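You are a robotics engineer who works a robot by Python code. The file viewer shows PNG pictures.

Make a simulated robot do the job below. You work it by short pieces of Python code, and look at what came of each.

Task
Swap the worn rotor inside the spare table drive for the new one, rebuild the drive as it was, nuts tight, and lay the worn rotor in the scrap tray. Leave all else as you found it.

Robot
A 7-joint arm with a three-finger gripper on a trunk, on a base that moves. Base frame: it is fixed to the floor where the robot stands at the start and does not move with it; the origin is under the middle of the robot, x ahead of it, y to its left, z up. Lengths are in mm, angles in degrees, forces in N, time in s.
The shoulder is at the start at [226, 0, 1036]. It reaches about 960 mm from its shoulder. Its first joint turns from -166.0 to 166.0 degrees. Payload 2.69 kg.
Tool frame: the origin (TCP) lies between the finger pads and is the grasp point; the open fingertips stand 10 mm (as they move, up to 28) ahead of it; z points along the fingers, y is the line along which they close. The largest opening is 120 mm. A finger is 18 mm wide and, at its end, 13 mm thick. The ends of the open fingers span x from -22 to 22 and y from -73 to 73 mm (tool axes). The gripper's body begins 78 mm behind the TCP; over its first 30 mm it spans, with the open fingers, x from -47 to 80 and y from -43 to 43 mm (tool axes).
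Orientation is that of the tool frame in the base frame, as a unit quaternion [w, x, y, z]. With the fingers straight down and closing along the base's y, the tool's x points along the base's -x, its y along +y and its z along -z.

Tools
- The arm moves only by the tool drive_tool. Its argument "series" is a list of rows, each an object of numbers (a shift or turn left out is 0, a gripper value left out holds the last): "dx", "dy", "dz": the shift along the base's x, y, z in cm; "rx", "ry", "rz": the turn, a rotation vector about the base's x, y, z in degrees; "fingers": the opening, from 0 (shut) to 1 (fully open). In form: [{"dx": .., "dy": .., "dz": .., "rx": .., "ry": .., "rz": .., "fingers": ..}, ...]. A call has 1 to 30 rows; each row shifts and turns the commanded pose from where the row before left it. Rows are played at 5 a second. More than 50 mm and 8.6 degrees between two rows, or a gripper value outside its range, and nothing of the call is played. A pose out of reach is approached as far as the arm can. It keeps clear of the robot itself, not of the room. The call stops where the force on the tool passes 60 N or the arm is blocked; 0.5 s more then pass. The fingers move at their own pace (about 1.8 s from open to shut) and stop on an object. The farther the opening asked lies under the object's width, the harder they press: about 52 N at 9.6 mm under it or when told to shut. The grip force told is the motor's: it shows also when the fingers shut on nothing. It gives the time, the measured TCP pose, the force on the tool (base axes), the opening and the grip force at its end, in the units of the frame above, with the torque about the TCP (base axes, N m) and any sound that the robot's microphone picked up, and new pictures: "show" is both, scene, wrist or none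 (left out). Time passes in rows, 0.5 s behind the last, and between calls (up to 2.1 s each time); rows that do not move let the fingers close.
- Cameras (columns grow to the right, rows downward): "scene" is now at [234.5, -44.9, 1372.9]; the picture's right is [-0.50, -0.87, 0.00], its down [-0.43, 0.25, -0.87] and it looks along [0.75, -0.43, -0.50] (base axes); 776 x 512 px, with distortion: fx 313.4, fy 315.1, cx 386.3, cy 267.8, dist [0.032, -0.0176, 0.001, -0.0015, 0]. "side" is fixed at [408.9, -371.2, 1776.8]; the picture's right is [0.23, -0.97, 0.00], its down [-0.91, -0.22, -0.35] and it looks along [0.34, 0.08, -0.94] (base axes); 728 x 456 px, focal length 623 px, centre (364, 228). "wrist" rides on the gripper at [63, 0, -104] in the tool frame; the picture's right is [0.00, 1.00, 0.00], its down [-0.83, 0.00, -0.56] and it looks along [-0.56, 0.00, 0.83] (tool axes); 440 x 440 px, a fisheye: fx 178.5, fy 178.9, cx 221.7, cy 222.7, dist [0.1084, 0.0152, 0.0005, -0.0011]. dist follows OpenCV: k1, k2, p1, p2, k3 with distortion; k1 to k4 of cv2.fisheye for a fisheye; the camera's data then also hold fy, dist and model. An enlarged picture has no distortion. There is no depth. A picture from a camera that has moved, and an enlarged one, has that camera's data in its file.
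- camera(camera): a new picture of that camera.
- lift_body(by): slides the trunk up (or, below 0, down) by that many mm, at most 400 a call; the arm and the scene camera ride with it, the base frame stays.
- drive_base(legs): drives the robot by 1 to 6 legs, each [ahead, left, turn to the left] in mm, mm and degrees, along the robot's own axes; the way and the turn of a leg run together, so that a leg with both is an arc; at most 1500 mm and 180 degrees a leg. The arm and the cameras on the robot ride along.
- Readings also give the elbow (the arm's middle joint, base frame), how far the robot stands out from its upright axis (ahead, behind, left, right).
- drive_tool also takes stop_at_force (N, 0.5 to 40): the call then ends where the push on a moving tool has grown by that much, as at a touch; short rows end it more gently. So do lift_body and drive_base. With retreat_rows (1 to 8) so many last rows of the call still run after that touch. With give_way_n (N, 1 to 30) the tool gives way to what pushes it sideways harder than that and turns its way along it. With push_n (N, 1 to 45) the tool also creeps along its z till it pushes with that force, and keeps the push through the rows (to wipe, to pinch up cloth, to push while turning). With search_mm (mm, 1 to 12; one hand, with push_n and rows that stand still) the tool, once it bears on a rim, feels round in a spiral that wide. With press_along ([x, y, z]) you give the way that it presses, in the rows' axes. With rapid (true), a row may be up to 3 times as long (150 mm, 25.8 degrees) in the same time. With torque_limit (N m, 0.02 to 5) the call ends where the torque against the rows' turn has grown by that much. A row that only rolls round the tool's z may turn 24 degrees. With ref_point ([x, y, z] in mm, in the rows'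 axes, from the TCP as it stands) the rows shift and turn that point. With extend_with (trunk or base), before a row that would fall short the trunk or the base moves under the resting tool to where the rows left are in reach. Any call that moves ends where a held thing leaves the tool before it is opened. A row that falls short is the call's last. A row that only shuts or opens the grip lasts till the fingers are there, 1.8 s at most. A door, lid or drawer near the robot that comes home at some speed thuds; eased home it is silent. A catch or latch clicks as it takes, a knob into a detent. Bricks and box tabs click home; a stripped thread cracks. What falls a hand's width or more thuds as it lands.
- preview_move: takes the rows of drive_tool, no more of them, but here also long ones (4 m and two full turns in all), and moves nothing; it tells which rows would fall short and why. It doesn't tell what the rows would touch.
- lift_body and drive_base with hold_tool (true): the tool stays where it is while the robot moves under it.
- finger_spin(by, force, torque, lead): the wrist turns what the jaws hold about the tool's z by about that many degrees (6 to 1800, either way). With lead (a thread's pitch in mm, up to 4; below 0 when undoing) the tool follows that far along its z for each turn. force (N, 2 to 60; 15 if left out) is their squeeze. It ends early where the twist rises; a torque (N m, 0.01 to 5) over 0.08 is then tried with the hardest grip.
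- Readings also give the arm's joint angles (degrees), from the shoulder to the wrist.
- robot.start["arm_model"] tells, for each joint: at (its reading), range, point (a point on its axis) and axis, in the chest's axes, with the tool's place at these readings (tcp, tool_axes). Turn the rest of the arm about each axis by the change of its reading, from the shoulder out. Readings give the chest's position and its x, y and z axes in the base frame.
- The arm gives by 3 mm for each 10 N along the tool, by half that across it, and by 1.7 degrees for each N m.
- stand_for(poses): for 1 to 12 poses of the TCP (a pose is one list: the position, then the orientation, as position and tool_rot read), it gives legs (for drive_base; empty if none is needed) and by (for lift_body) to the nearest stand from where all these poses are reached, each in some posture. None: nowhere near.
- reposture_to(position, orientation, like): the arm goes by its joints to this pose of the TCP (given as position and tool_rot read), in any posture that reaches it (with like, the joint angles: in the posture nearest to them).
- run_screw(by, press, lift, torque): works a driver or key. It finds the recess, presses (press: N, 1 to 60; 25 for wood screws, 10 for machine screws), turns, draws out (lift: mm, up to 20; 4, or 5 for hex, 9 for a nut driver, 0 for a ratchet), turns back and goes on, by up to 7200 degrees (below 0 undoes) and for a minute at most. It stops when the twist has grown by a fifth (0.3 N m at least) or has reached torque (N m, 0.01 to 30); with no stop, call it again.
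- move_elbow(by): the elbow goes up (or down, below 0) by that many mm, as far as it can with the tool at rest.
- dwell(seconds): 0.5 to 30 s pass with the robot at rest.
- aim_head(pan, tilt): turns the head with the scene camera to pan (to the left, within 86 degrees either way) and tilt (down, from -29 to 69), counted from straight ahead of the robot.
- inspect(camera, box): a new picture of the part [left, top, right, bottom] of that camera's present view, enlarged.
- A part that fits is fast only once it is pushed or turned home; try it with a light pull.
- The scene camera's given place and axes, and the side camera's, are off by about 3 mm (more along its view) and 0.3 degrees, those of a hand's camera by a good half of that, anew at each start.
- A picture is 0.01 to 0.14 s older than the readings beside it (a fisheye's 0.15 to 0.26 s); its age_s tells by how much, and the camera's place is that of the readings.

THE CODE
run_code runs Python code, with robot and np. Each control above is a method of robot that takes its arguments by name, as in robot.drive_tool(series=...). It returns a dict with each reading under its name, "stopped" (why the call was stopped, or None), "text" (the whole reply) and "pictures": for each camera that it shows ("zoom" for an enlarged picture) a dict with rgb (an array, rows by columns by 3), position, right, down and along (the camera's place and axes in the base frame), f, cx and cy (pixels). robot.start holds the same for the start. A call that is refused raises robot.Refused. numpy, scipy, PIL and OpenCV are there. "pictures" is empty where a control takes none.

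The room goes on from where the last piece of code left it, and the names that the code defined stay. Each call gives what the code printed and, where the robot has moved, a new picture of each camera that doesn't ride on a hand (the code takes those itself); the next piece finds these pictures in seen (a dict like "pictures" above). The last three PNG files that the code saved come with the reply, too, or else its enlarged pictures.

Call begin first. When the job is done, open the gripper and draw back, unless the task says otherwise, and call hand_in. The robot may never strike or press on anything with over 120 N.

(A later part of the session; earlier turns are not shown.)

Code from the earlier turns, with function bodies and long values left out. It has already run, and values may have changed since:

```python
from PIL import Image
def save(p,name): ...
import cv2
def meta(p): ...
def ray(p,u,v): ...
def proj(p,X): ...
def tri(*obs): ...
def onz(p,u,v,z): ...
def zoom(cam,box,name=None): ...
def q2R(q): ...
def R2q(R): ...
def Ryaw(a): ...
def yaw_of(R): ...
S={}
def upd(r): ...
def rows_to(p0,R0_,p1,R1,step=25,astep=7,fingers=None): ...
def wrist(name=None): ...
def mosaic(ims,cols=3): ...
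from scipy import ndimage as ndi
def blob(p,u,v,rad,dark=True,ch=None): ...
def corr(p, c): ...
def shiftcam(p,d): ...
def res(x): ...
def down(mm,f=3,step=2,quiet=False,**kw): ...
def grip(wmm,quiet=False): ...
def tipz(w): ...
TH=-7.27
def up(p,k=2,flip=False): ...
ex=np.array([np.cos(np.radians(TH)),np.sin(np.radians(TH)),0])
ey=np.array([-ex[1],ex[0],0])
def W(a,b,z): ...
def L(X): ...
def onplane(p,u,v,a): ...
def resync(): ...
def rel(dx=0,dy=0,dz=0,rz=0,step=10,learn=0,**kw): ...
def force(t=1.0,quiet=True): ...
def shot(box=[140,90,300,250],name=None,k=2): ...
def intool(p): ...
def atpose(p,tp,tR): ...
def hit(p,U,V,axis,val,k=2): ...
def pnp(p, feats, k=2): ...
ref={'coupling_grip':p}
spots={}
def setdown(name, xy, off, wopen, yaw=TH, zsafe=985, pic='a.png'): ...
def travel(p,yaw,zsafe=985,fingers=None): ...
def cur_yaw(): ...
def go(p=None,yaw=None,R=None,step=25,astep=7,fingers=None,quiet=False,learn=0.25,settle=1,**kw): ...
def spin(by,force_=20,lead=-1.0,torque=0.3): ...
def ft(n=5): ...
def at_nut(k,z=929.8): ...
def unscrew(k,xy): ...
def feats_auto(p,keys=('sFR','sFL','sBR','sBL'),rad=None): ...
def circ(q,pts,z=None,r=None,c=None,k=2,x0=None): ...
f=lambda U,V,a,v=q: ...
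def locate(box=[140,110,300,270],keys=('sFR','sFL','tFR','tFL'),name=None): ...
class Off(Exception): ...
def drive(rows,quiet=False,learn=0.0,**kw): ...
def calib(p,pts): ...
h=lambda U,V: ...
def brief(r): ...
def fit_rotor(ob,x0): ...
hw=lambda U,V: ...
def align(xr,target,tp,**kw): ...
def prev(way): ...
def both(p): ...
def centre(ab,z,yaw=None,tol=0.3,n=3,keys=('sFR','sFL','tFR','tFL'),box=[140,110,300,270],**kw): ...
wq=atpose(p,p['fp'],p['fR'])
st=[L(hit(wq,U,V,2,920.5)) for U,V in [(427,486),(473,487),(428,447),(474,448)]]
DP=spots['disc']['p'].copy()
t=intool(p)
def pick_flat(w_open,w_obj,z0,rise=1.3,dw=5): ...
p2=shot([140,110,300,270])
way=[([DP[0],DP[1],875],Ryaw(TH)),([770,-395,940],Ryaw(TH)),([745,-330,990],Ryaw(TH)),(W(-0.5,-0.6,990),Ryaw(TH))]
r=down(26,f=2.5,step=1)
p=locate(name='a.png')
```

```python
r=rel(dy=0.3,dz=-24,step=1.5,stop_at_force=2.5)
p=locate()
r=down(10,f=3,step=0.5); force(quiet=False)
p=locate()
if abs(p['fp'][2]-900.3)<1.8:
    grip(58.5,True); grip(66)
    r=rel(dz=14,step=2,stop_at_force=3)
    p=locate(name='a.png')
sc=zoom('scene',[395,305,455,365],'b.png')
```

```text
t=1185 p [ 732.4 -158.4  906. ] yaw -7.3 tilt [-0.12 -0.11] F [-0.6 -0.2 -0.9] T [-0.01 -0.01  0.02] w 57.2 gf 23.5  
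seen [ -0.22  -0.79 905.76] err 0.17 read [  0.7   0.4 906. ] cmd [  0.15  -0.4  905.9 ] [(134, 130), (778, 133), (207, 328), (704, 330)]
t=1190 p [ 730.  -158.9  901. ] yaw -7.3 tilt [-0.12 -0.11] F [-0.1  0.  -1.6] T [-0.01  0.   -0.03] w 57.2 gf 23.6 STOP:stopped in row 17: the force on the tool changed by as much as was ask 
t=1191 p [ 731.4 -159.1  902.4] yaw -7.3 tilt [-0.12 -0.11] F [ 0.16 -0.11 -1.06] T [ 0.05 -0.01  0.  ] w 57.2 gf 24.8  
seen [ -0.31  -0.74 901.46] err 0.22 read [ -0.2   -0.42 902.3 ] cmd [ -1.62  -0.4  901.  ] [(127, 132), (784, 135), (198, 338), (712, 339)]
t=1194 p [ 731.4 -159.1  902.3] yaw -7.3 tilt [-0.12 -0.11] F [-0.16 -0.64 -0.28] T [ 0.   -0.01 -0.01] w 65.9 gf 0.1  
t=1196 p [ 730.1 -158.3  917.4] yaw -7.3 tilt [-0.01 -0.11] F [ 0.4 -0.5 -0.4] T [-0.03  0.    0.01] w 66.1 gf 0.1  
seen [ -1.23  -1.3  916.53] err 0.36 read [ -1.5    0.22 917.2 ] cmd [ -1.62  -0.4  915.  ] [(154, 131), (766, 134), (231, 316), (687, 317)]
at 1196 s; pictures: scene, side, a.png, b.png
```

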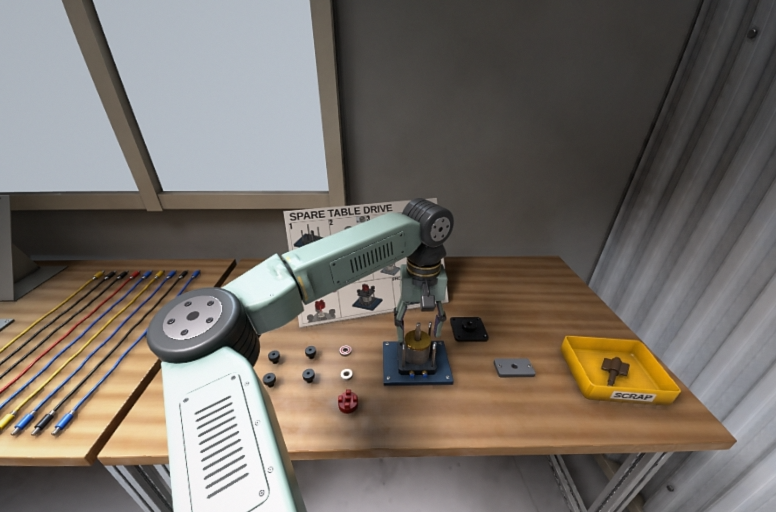

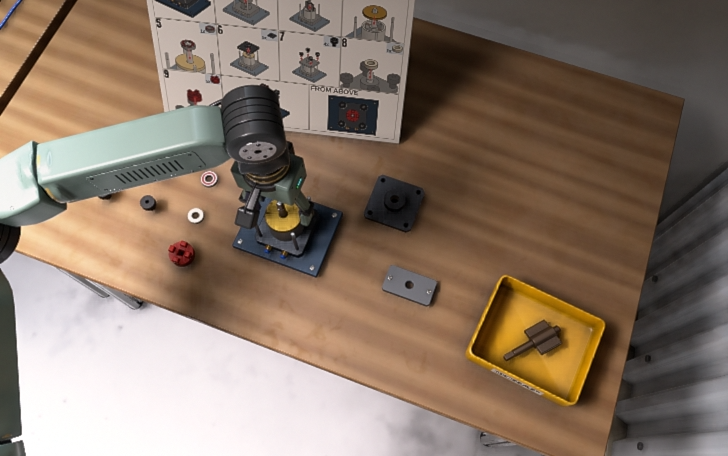

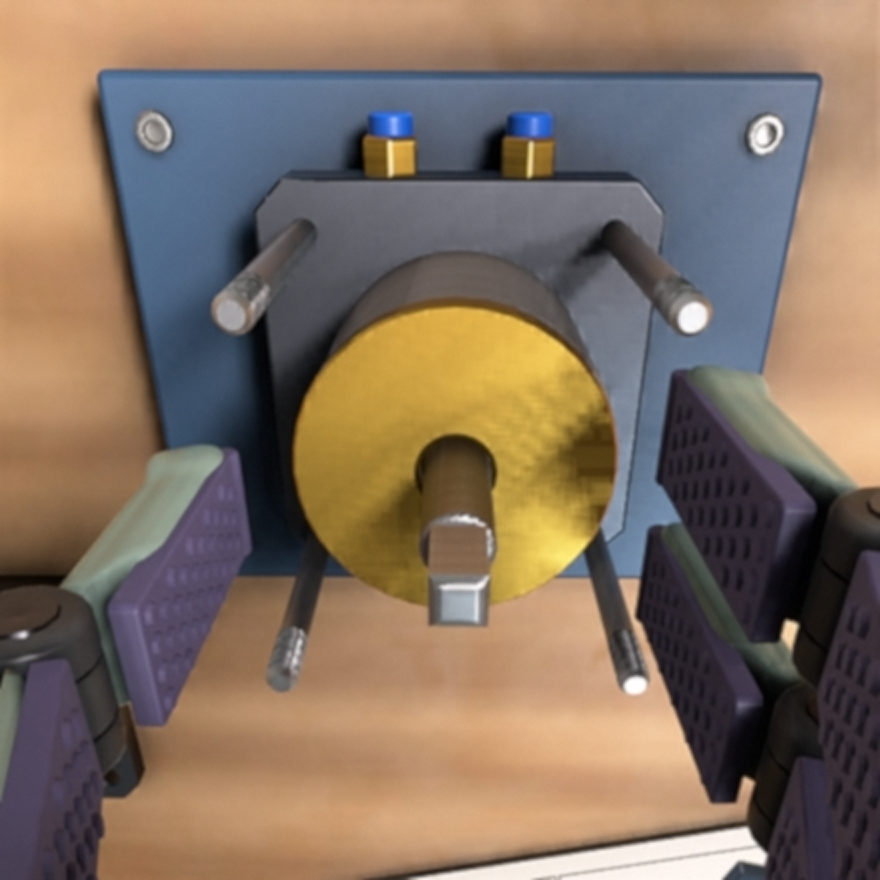

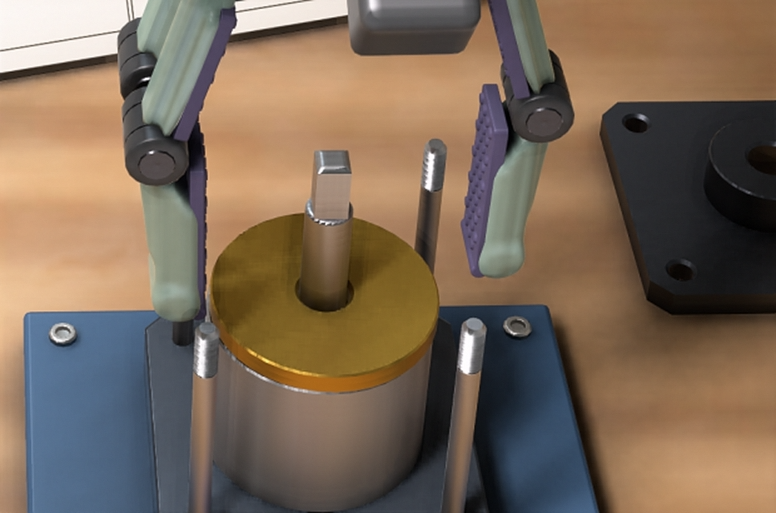

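```python
wq=atpose(p,p['fp'],p['fR'])
c_,z_,r_,e=circ(wq,[(455,306),(295,455),(616,455),(400,595),(515,595),(345,345),(566,345)],z=877.5); print('disc',L([*c_,z_]),r_,e)
def hop(p,yaw=TH,fingers=None,zsafe=990):
    way=[([S['cp'][0],S['cp'][1],max(zsafe,S['cp'][2])],S['cR']),([p[0],p[1],max(zsafe,p[2])],Ryaw(yaw))]
    rows=[]; p0=S['cp'].copy(); R_=S['cR']
    for p1,R1 in way: rows+=rows_to(p0,R_,p1,R1,step=120,astep=40); p0=np.array(p1,float); R_=R1
    tx=robot.preview_move(series=rows)['text']
    if 'every row is in reach' not in tx: raise Off(tx)
    go(way[0][0],step=12,quiet=True,learn=0)
    go(way[1][0],yaw=yaw,step=15,quiet=True,fingers=fingers)
    return go(p,step=12)
BP=spots['bearing']['p'].copy()
rel(dz=40,step=5,quiet=True,stop_at_force=3)
hop([BP[0]-0.7,BP[1],845],fingers=38/120)
p=shot([165,150,275,260],'a.png')
```

```text
disc [ -0.63  -0.31 877.5 ] 28.58683517187735 0.1598506508425547
t=1205 p [791.7   1.  845.8] yaw -7.3 tilt [-0.12 -0.11] F [-1.2 -0.4 -0.3] T [ 0.03 -0.02 -0.01] w 38.2 gf 0.2
at 1206 s; pictures: scene, side, a.png
```

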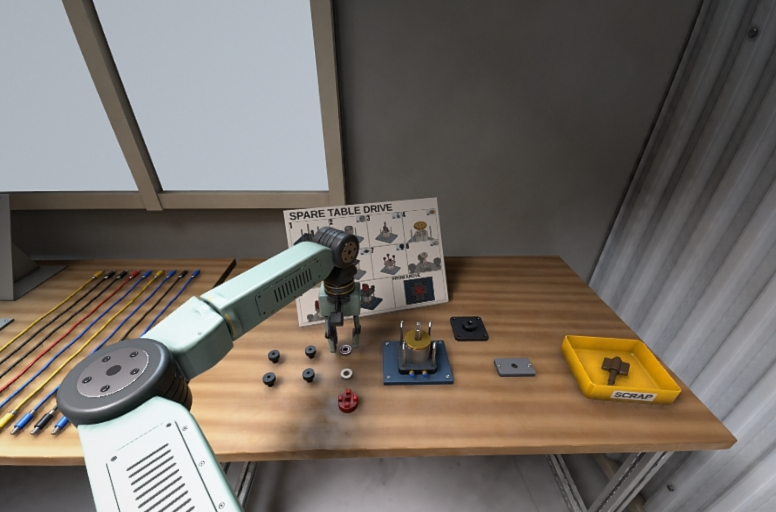

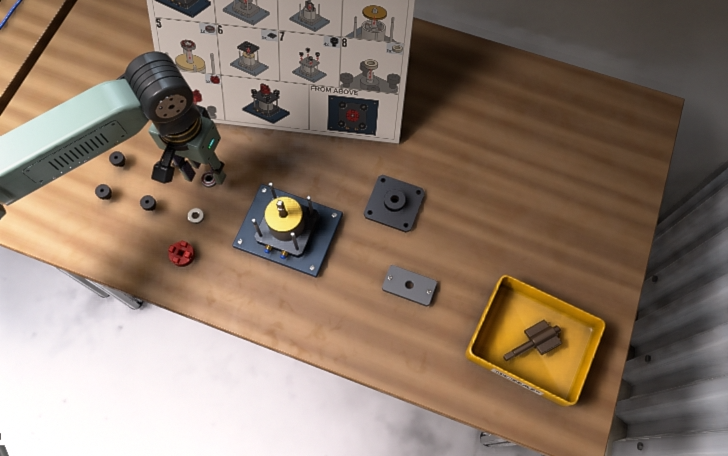

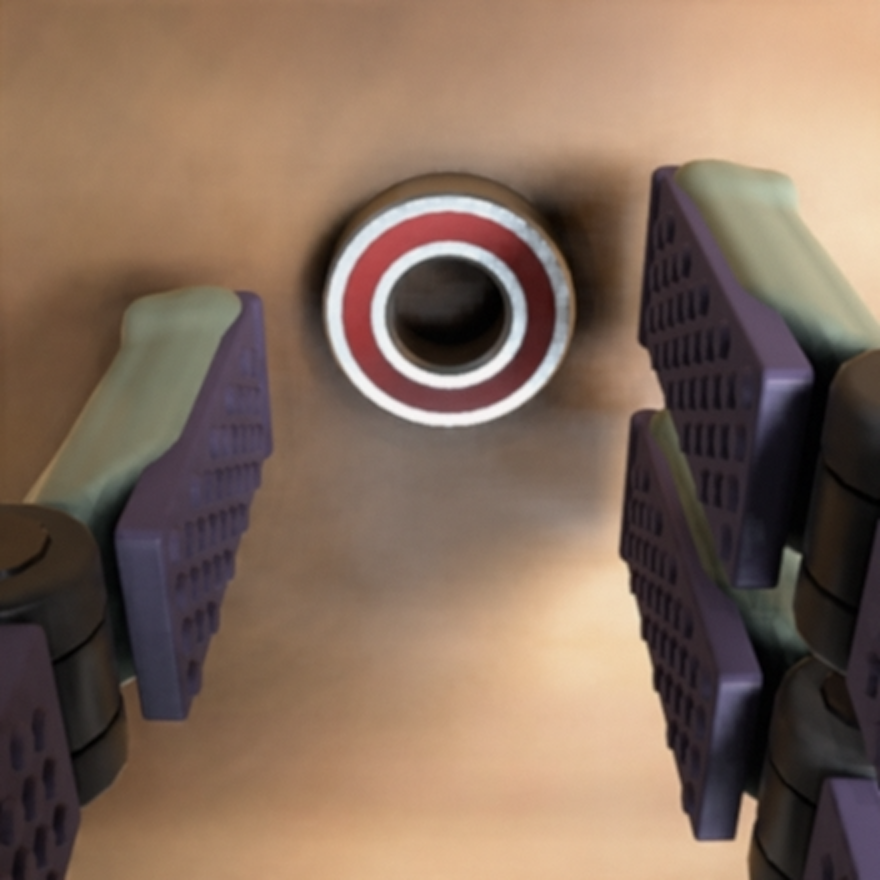

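```python
t=intool(p)
c_,z_,r_,e=circ(t,[(449,211),(343,313),(555,313),(449,412)],z=845.4-808); print(c_,r_,e)
d=S['cR'].apply([c_[0]-0.3,c_[1]-0.5,0]); rel(d[0],d[1],0,quiet=True)
pick_flat(35,27,828.4,rise=1.4,dw=5)
r=rel(dz=20,step=3); force(quiet=False)
p2=shot([165,150,275,260])
Image.fromarray(mosaic([up(p2),up(ref['bearing_lift'])],2)).save('a.png')
def redring(p,z):
    im=p['rgb'].astype(float); m=(im[...,0]>1.7*im[...,1])&(im[...,0]>1.6*im[...,2])&(im[...,0]>50)
    lab,n=ndi.label(m); k=1+np.argmax(ndi.sum(m,lab,range(1,n+1))); b=ndi.binary_fill_holes(lab==k)
    cs,_=cv2.findContours(b.astype(np.uint8),cv2.RETR_EXTERNAL,cv2.CHAIN_APPROX_NONE)
    return circ(intool(p),[tuple(x) for x in cs[0][::6,0]],z=z,k=1)
print(redring(p2,21.8),redring(ref['bearing_lift'],21.8))
```

```text
[ 2.17 -0.3 ] 11.833871656415642 0.021985653347168135
t=1212 p [790.9   0.5 829.5] yaw -7.3 tilt [-0.01 -0.11] F [0.8 0.6 0. ] T [ 0.   -0.01  0.  ] w 35.1 gf 0.0 STOP:stopped in row 13: the force on the tool changed by as much as was ask 
t=1213 p [790.7   0.  830.4] yaw -7.3 tilt [-0.01 -0.11] F [ 0.28 -0.23  0.06] T [-0.01 -0.02 -0.02] w 35.1 gf 0.0  
t=1216 p [790.7   0.  830.4] yaw -7.3 tilt [-0.01 -0.11] F [0.33 0.   0.18] T [-0.04 -0.01 -0.01] w 27.1 gf 21.4  
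t=1218 p [790.9  -0.8 851.8] yaw -7.3 tilt [-0.01 -0.11] F [-0.5  0.3 -0.2] T [0.01 0.02 0.01] w 27.1 gf 21.5  
t=1218 p [791.   -0.8 851.5] yaw -7.3 tilt [-0.01 -0.11] F [ 0.02 -0.05 -0.31] T [ 0.    0.02 -0.01] w 27.1 gf 21.7  
(array([0.65, 0.11]), 21.8, np.float64(10.349406189057602), 1.0895257459535965) (array([0.26, 0.22]), 21.8, np.float64(10.533006783991183), 1.3423128432805151)
at 1219 s; pictures: scene, side, a.png
```

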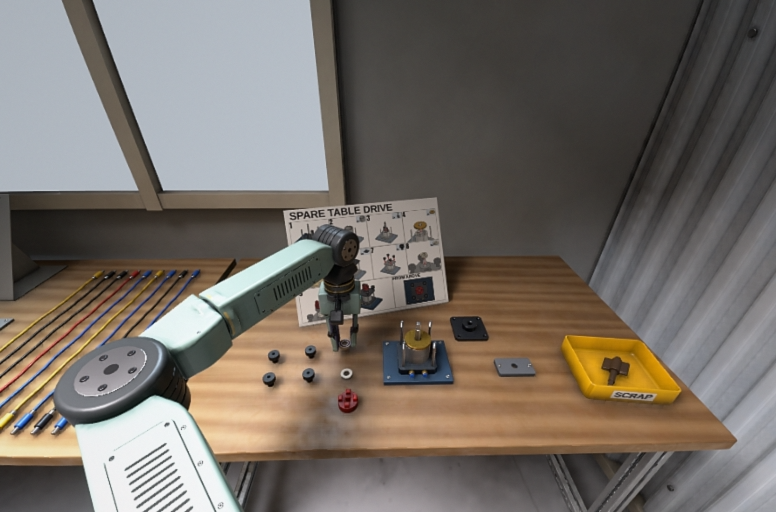

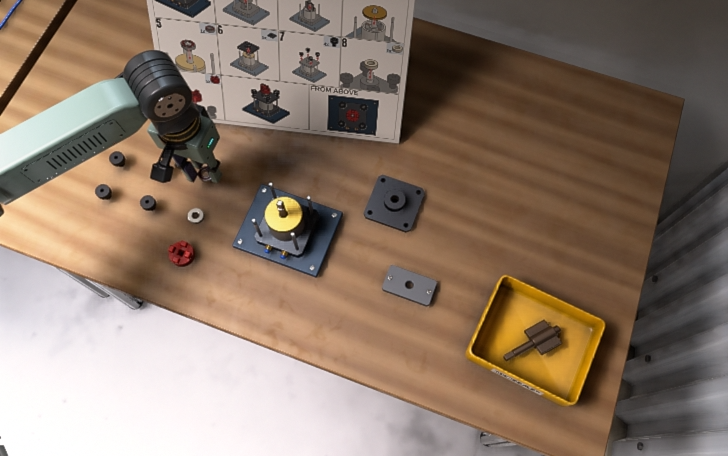

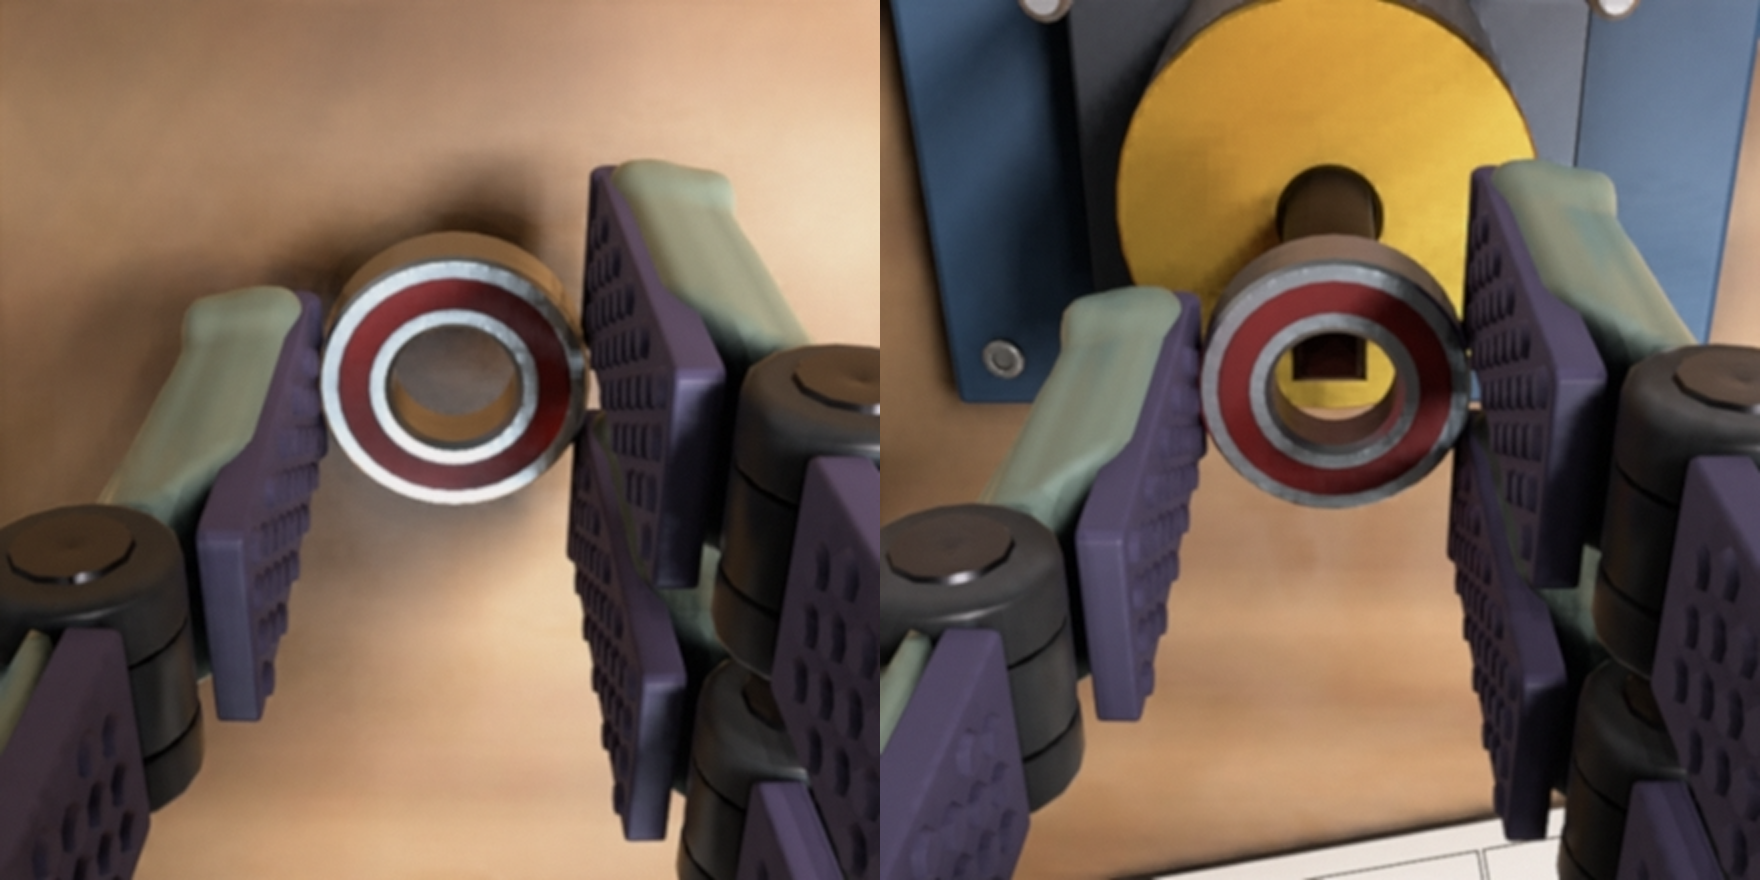

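```python
c_,z_,r_,e=circ(intool(p2),[(454,279),(338,387),(570,387),(454,490)],z=22.2); print(c_,r_,e)
SH=np.array([0.1,-0.3]); ab=SH+np.array([c_[0],-c_[1]]); print(ab)
hop(W(ab[0],ab[1],957))
p=centre(ab,957,n=3,tol=0.35)
r=down(28,f=2.5,step=0.95); force(quiet=False)
p=locate(name='a.png')
sc=zoom('scene',[395,305,455,365],'b.png')
```

```text
[0.39 0.25] 11.888305374302284 0.03303647293180164
[ 0.49 -0.55]
t=1226 p [ 732.3 -158.   957.3] yaw -7.1 tilt [-0.01 -0.11] F [ 0.6 -0.5  0.2] T [ 0.01 -0.05  0.05] w 27.1 gf 20.8  
seen [ -0.25  -1.08 957.1 ] err 0.17 read [  0.38   0.56 957.5 ] cmd [  0.5   -0.22 957.08] [(200, 116), (714, 119), (277, 254), (636, 255)]
seen [  0.72  -0.2  957.09] err 0.20 read [  1.     0.44 957.2 ] cmd [  1.24   0.32 957.08] [(195, 111), (711, 115), (271, 248), (632, 249)]
seen [ -0.21  -1.33 956.71] err 0.24 read [ -0.04  -0.1  956.6 ] cmd [  1.01  -0.03 957.08] [(200, 116), (714, 119), (278, 254), (638, 256)]
seen [  0.76  -0.28 957.14] err 0.13 read [  1.59   0.52 957.  ] cmd [  1.71   0.75 957.08] [(195, 112), (711, 115), (272, 248), (632, 249)]
t=1236 p [ 733.2 -159.2  929.9] yaw -7.2 tilt [-0.01 -0.11] F [-0.2 -0.3 -1.1] T [-0.04  0.   -0.01] w 27.1 gf 20.5  
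t=1236 p [ 733.2 -159.2  929.8] yaw -7.2 tilt [-0.01 -0.11] F [ 0.   -0.23 -0.23] T [ 0.    0.02 -0.01] w 27.1 gf 21.5  
seen [  0.99   0.03 929.38] err 0.18 read [  1.59  -0.29 929.8 ] cmd [  1.71   0.75 929.08] [(162, 116), (742, 120), (237, 279), (662, 281)]
at 1237 s; pictures: scene, side, a.png, b.png
```

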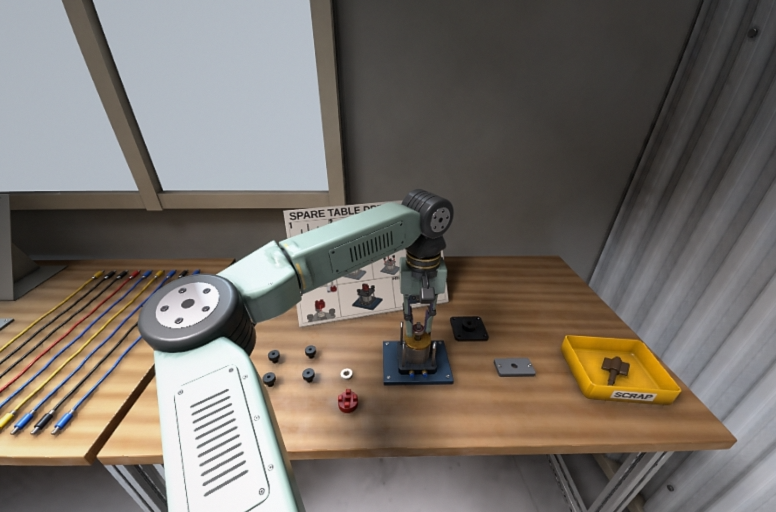

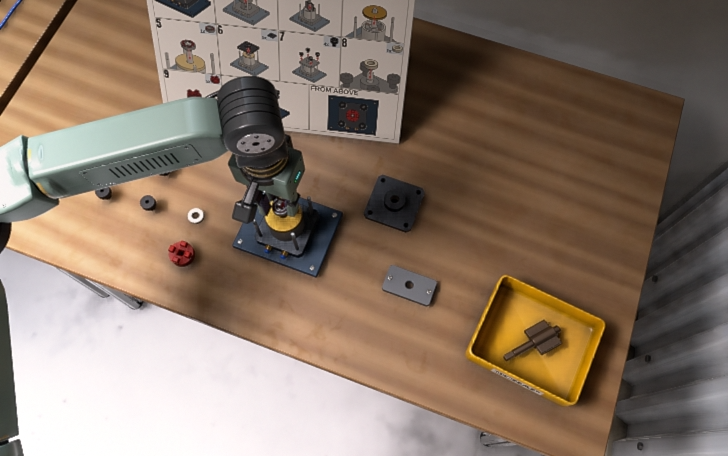

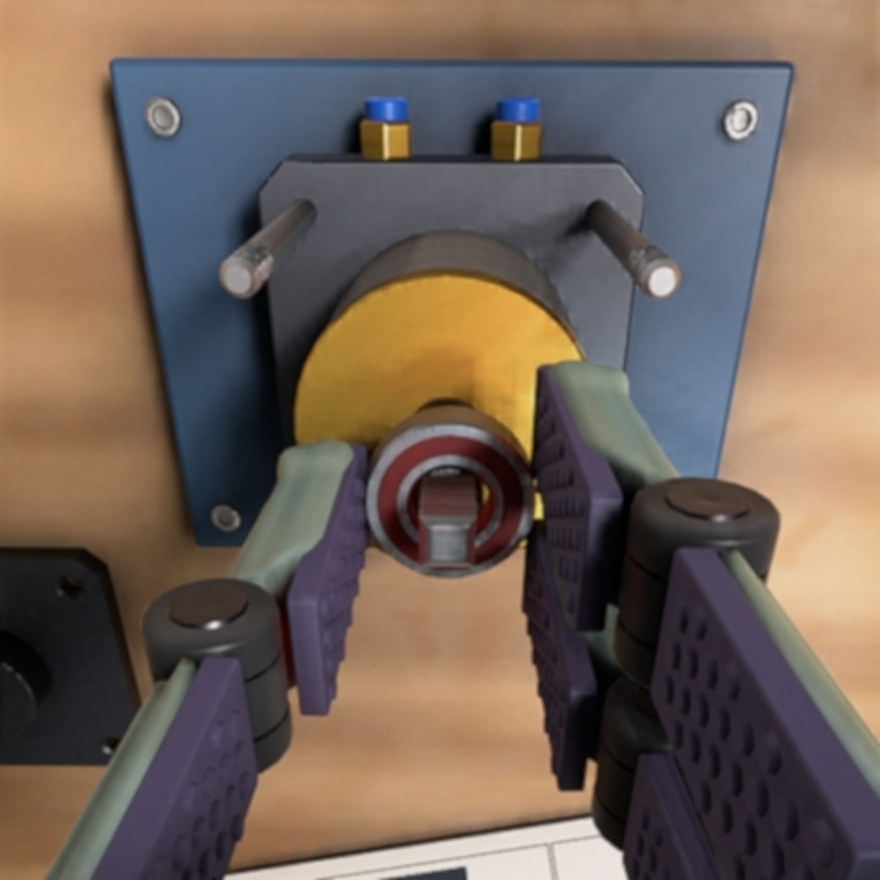

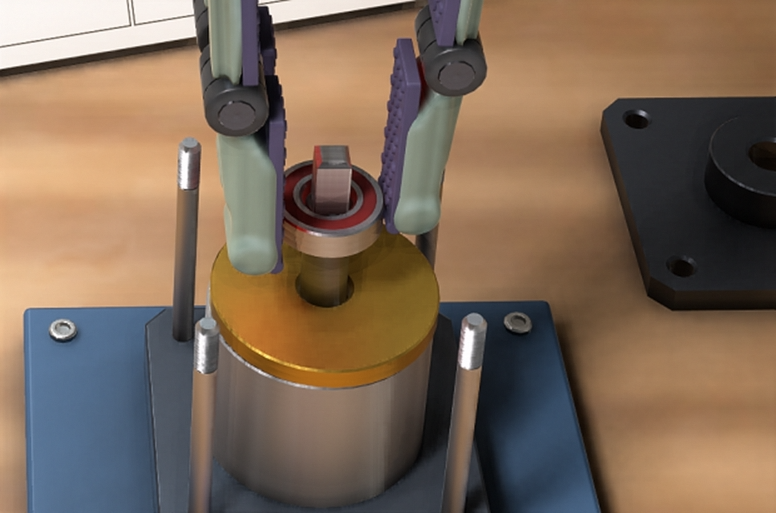

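```python
d=-0.5*ex-0.4*ey
r=rel(d[0],d[1],-17,step=1.2,stop_at_force=2.5)
p=locate()
r=down(9,f=3,step=0.5); force(quiet=False)
p=locate()
if abs(p['fp'][2]-908)<2.2:
    grip(28.5,True); grip(36)
    r=rel(dz=45,step=3,stop_at_force=3)
    p=locate(name='a.png')
sc=zoom('scene',[395,305,455,365],'b.png')
```

```text
t=1240 p [ 732.7 -158.4  913.3] yaw -7.2 tilt [-0.01 -0.11] F [-0.4 -0.4  0. ] T [-0.01  0.02 -0.01] w 27.1 gf 21.1  
seen [  0.52  -0.03 913.24] err 0.16 read [  0.9    0.43 913.3 ] cmd [  1.21   0.35 912.08] [(141, 123), (763, 126), (213, 307), (686, 310)]
t=1245 p [ 732.7 -158.4  907.4] yaw -7.2 tilt [-0.01 -0.11] F [ 0.  -0.1  0.1] T [-0.01 -0.04 -0.03] w 27.1 gf 21.3 STOP:stopped in row 17: the force on the tool changed by as much as was ask 
t=1246 p [ 732.7 -158.4  907.4] yaw -7.2 tilt [-0.01 -0.11] F [-0.05 -0.06  0.14] T [ 0.02 -0.01 -0.01] w 27.1 gf 20.8  
seen [  0.71   0.02 906.91] err 0.28 read [  1.     0.44 907.4 ] cmd [  1.     0.44 907.4 ] [(131, 124), (773, 127), (201, 318), (698, 320)]
t=1249 p [ 732.7 -158.7  907.4] yaw -7.2 tilt [0.14 0.34] F [ 0.13 -0.43  0.17] T [ 0.02 -0.02  0.  ] w 36.3 gf 1.1  
t=1252 p [ 732.3 -157.4  952.2] yaw -7.2 tilt [0.14 0.34] F [ 0.9 -0.1 -0.3] T [-0.01 -0.04  0.01] w 36.3 gf 0.0  
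seen [  0.44  -0.22 952.12] err 0.17 read [  0.57   1.39 951.9 ] cmd [  1.     0.44 952.4 ] [(185, 114), (711, 116), (264, 255), (634, 256)]
at 1253 s; pictures: scene, side, a.png, b.png
```

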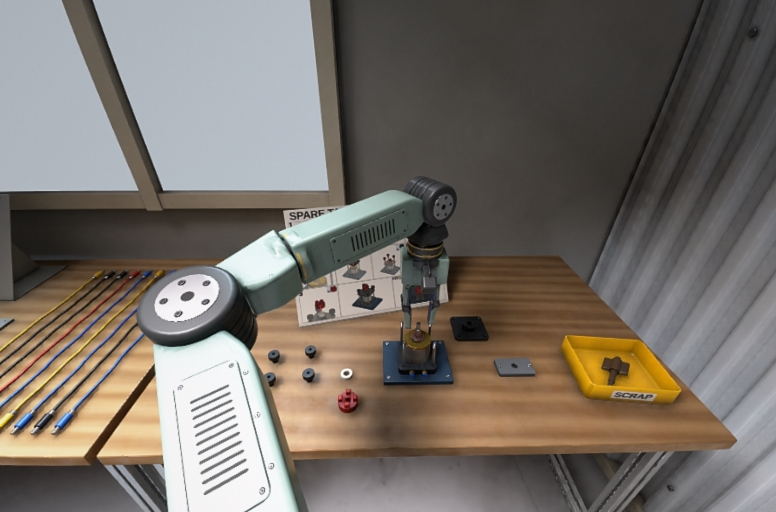

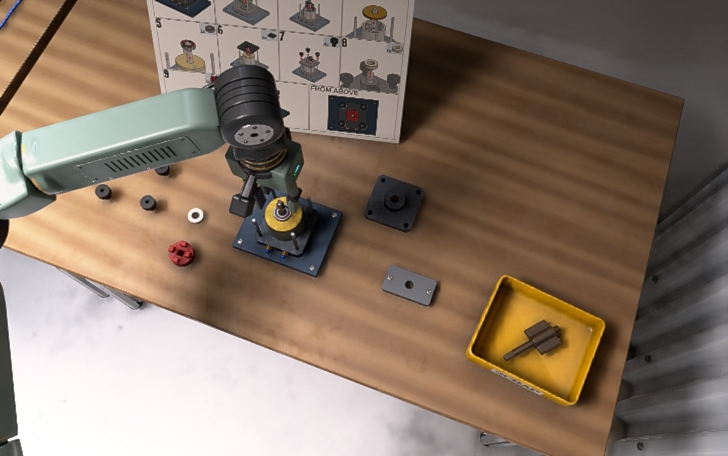

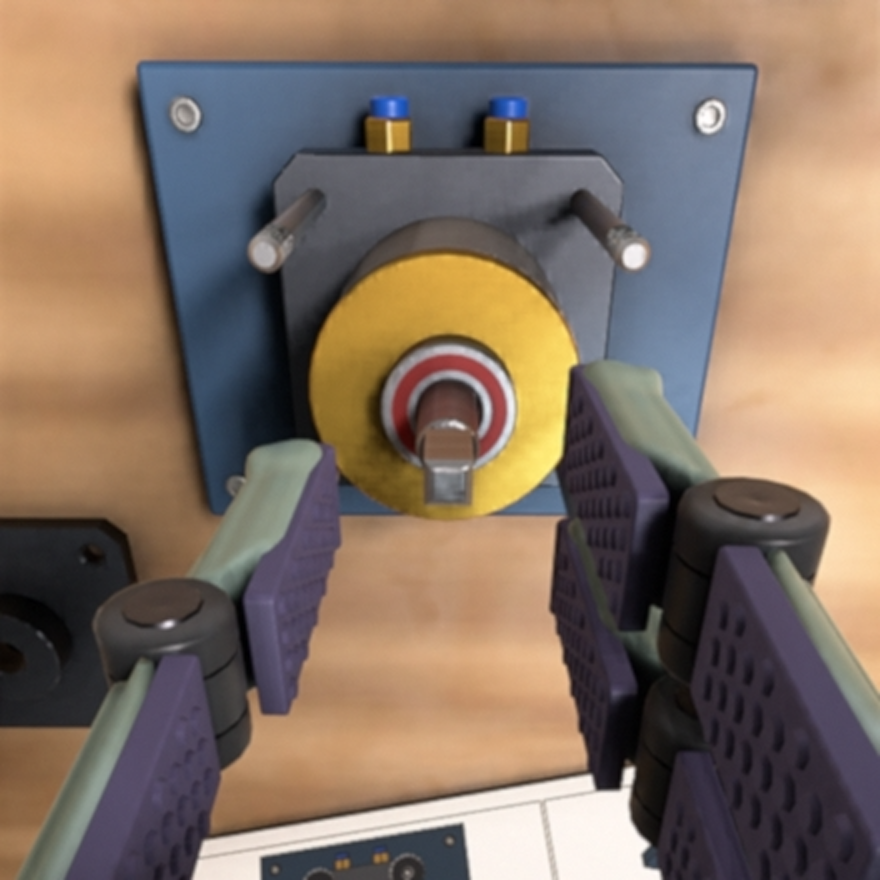

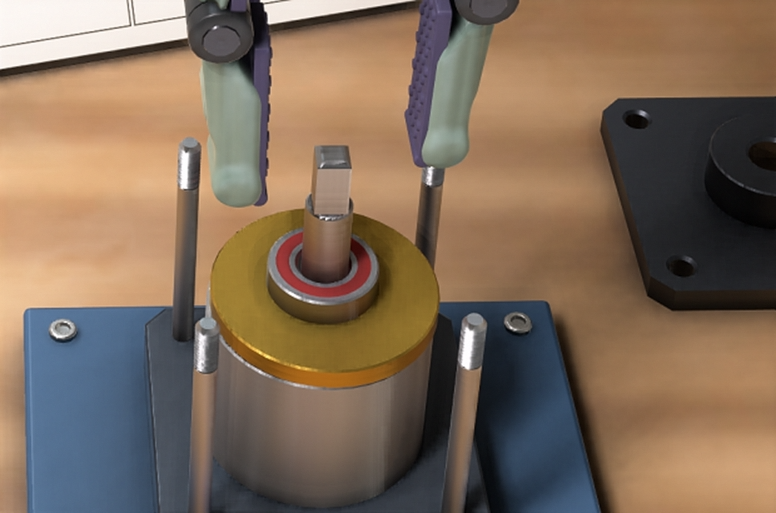

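```python
wq=atpose(p,p['fp'],p['fR'])
c_,z_,r_,e=circ(wq,[(448,354),(392,408),(505,408),(410,448),(488,448)],z=885.3); print('bearing',L([*c_,z_]),r_,e)
PP=spots['plate']['p'].copy()
hop([PP[0],PP[1],865],fingers=45/120,zsafe=985)
p=shot([140,110,300,270],'a.png')
```

```text
bearing [ -0.27   0.05 885.3 ] 11.57864813596836 0.05987721974927264
t=1259 p [ 818.7 -320.2  866. ] yaw -7.2 tilt [0.14 0.34] F [-0.4 -0.5  0.2] T [-0.02  0.01 -0.02] w 45.2 gf 0.0
at 1260 s; pictures: scene, side, a.png
```

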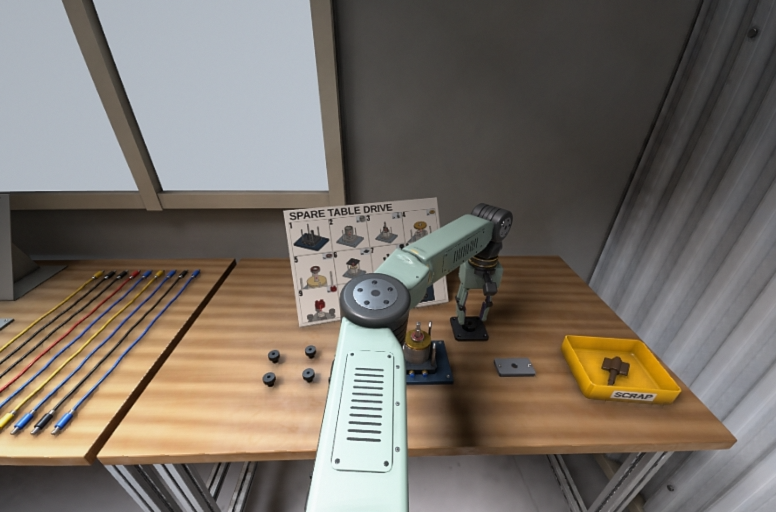

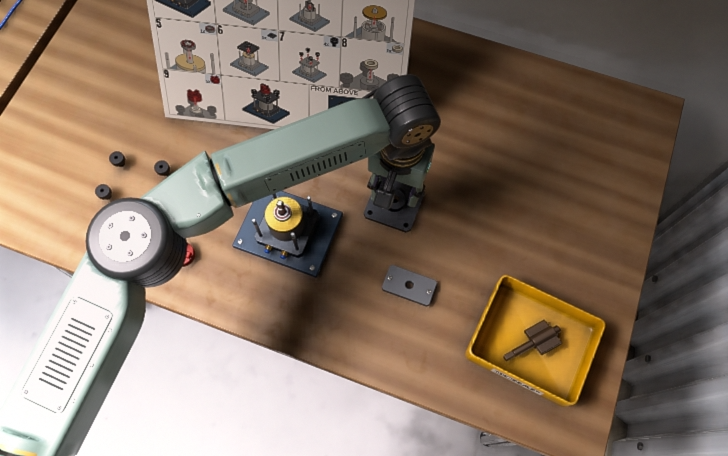

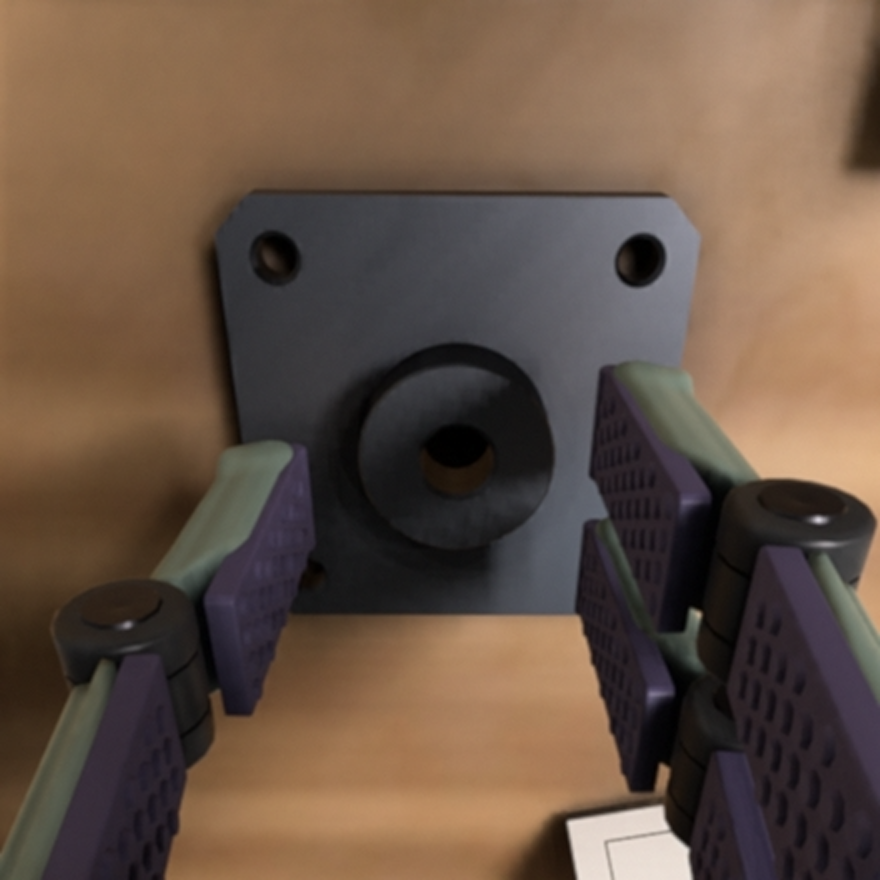

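```python
t=intool(p); zt=865.5-808
h1,h2=hit(t,275,257,2,zt),hit(t,640,260,2,zt); print(h1,h2)
m=(h1+h2)/2; c_=[m[0]-32.05,m[1]]; print(c_)
d=S['cR'].apply([c_[0],c_[1]-0.4,0])
go(S['cp']+[d[0],d[1],0],yaw=TH,quiet=True,learn=0)
go([S['cp'][0],S['cp'][1],838.2],step=2,stop_at_force=3,learn=0)
grip(37,True);grip(31,True);grip(27)
r=rel(dz=20,step=3); force(quiet=False)
p2=shot([140,110,300,270])
Image.fromarray(mosaic([up(p2),up(ref['plate_lift'])],2)).save('a.png')
```

```text
[ 31.74 -30.77  57.5 ] [31.41 33.77 57.5 ]
[np.float64(-0.4715792032040511), np.float64(1.497710616390222)]
t=1264 p [ 819.7 -320.1  838.1] yaw -7.2 tilt [0.14 0.34] F [-0.3  0.3  0.5] T [ 0.03  0.02 -0.03] w 45.2 gf 0.0  
t=1267 p [ 819.7 -320.   838.1] yaw -7.2 tilt [-0.01 -0.11] F [-0.16 -0.01 -0.09] T [ 0.03 -0.05  0.  ] w 35.6 gf 40.3  
t=1269 p [ 820.5 -318.4  858.1] yaw -7.2 tilt [-0.12 -0.11] F [-0.1 -0.4 -2.2] T [-0.03 -0.01 -0.02] w 35.6 gf 40.4  
t=1270 p [ 820.6 -318.4  857.7] yaw -7.2 tilt [-0.12 -0.11] F [-0.25 -0.08 -1.75] T [ 0.01 -0.02 -0.01] w 35.6 gf 40.5
at 1270 s; pictures: scene, side, a.png
```

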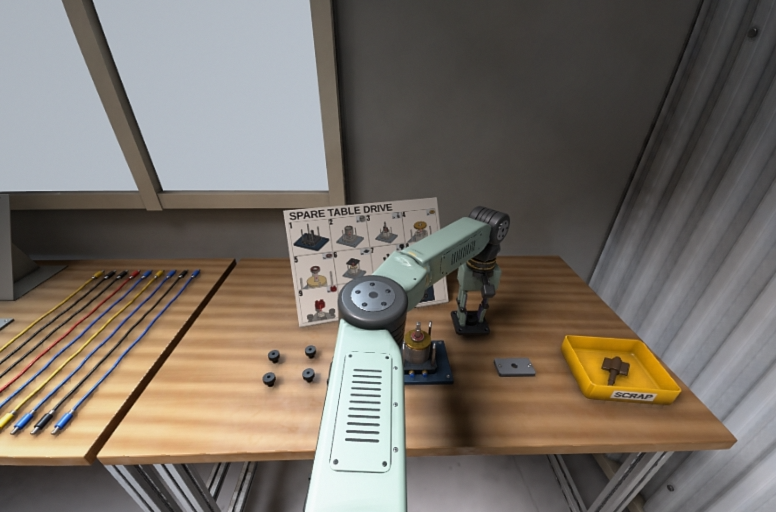

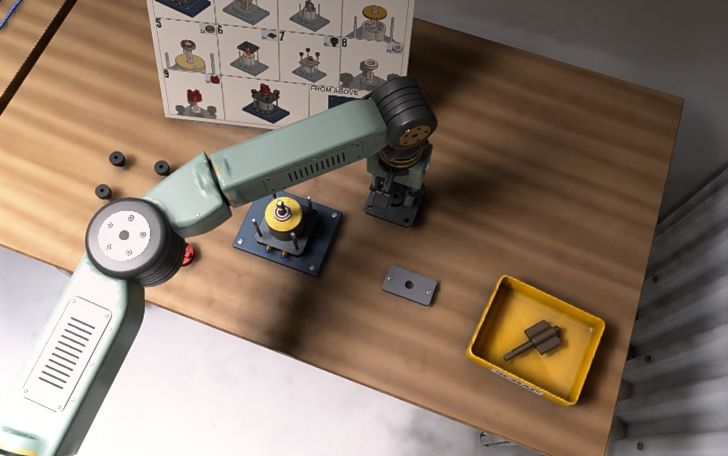

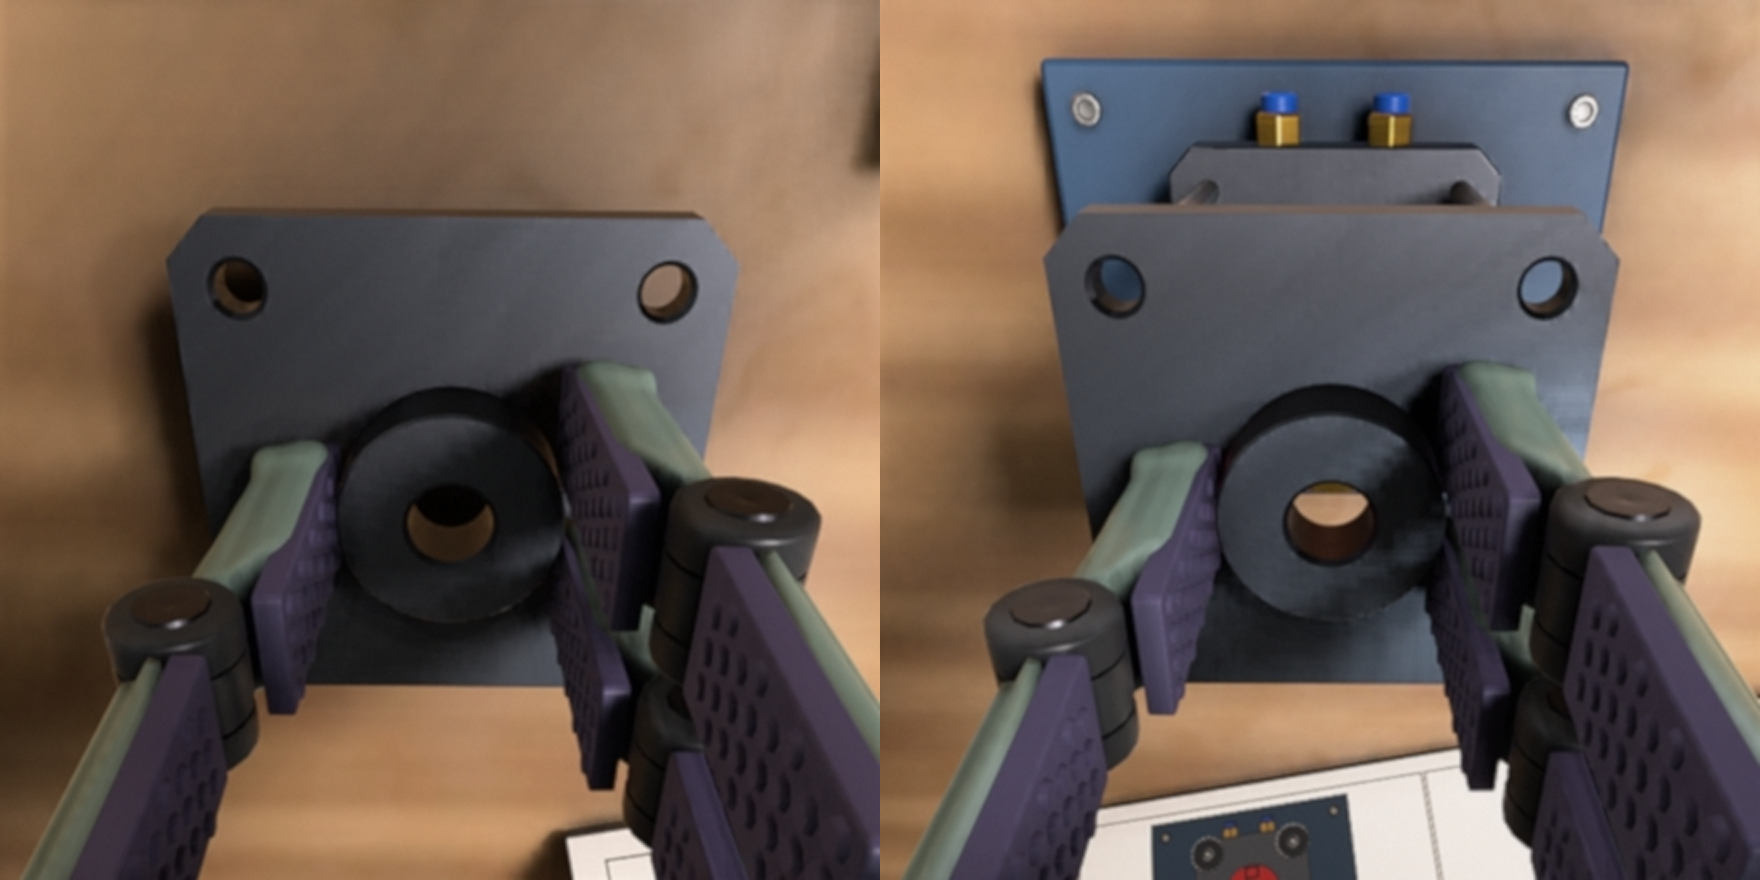

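```python
t=intool(p2)
for zt in (29,30,31):
    h1,h2=hit(t,237,288,2,zt),hit(t,667,291,2,zt); print(zt,h1,h2,np.linalg.norm(h1-h2))
h1,h2=hit(t,237,288,2,30),hit(t,667,291,2,30); e=h2-h1; tw=np.degrees(np.arctan2(-e[0],e[1])); m=(h1+h2)/2
c_=m[:2]-32.05*np.array([e[1],-e[0]])/np.linalg.norm(e); print('twist',tw,'centre',c_)
ab=np.array([c_[0],-c_[1]])+[-0.1,0]
hop(W(ab[0],ab[1],968),yaw=TH+tw,zsafe=990)
p=centre(ab,968,n=2,tol=0.4,keys=('sFR','sFL'))
r=down(27,f=2.5,step=0.95); force(quiet=False)
p=locate(name='a.png',keys=('sFR','sFL'))
sc=zoom('scene',[385,295,455,365],'b.png')
```

```text
29 [ 32.48 -31.46  29.  ] [32.22 32.37 29.  ] 63.827333343911675
30 [ 32.27 -31.69  30.  ] [32.01 32.61 30.  ] 64.30664897858811
31 [ 32.06 -31.93  31.  ] [31.8  32.86 31.  ] 64.78596461326458
twist 0.23347573109186762 centre [0.09 0.33]
t=1277 p [ 730.9 -158.4  967.9] yaw -6.7 tilt [0.24 0.1 ] F [-0.2  0.3 -1.7] T [-0.03  0.01  0.01] w 35.6 gf 39.5  
seen [ -0.02  -1.1  968.76] err 0.07 read [ -0.78   0.11 968.  ] cmd [ -0.21  -0.19 967.98] [(208, 108), (701, 116)]
seen [  0.    -1.09 969.  ] err 0.08 read [ -0.78   0.11 968.1 ] cmd [ -0.19   0.57 967.98] [(208, 107), (701, 115)]
seen [  0.2   -0.12 969.02] err 0.08 read [  0.7   0.4 969.2] cmd [ -0.2    1.33 967.98] [(204, 107), (697, 114)]
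t=1286 p [ 731.9 -158.7  941.2] yaw -6.7 tilt [0.24 0.1 ] F [ 0.4  0.2 -1.3] T [-0.01 -0.01  0.01] w 35.6 gf 40.1  
t=1287 p [ 731.8 -158.7  941.5] yaw -6.7 tilt [0.24 0.1 ] F [ 0.02  0.13 -1.73] T [0.01 0.01 0.02] w 35.6 gf 39.6  
seen [  0.27  -0.14 942.34] err 0.07 read [  0.14   0.03 941.5 ] cmd [ -0.2    1.33 940.98] [(177, 112), (725, 120)]
at 1287 s; pictures: scene, side, a.png, b.png
```

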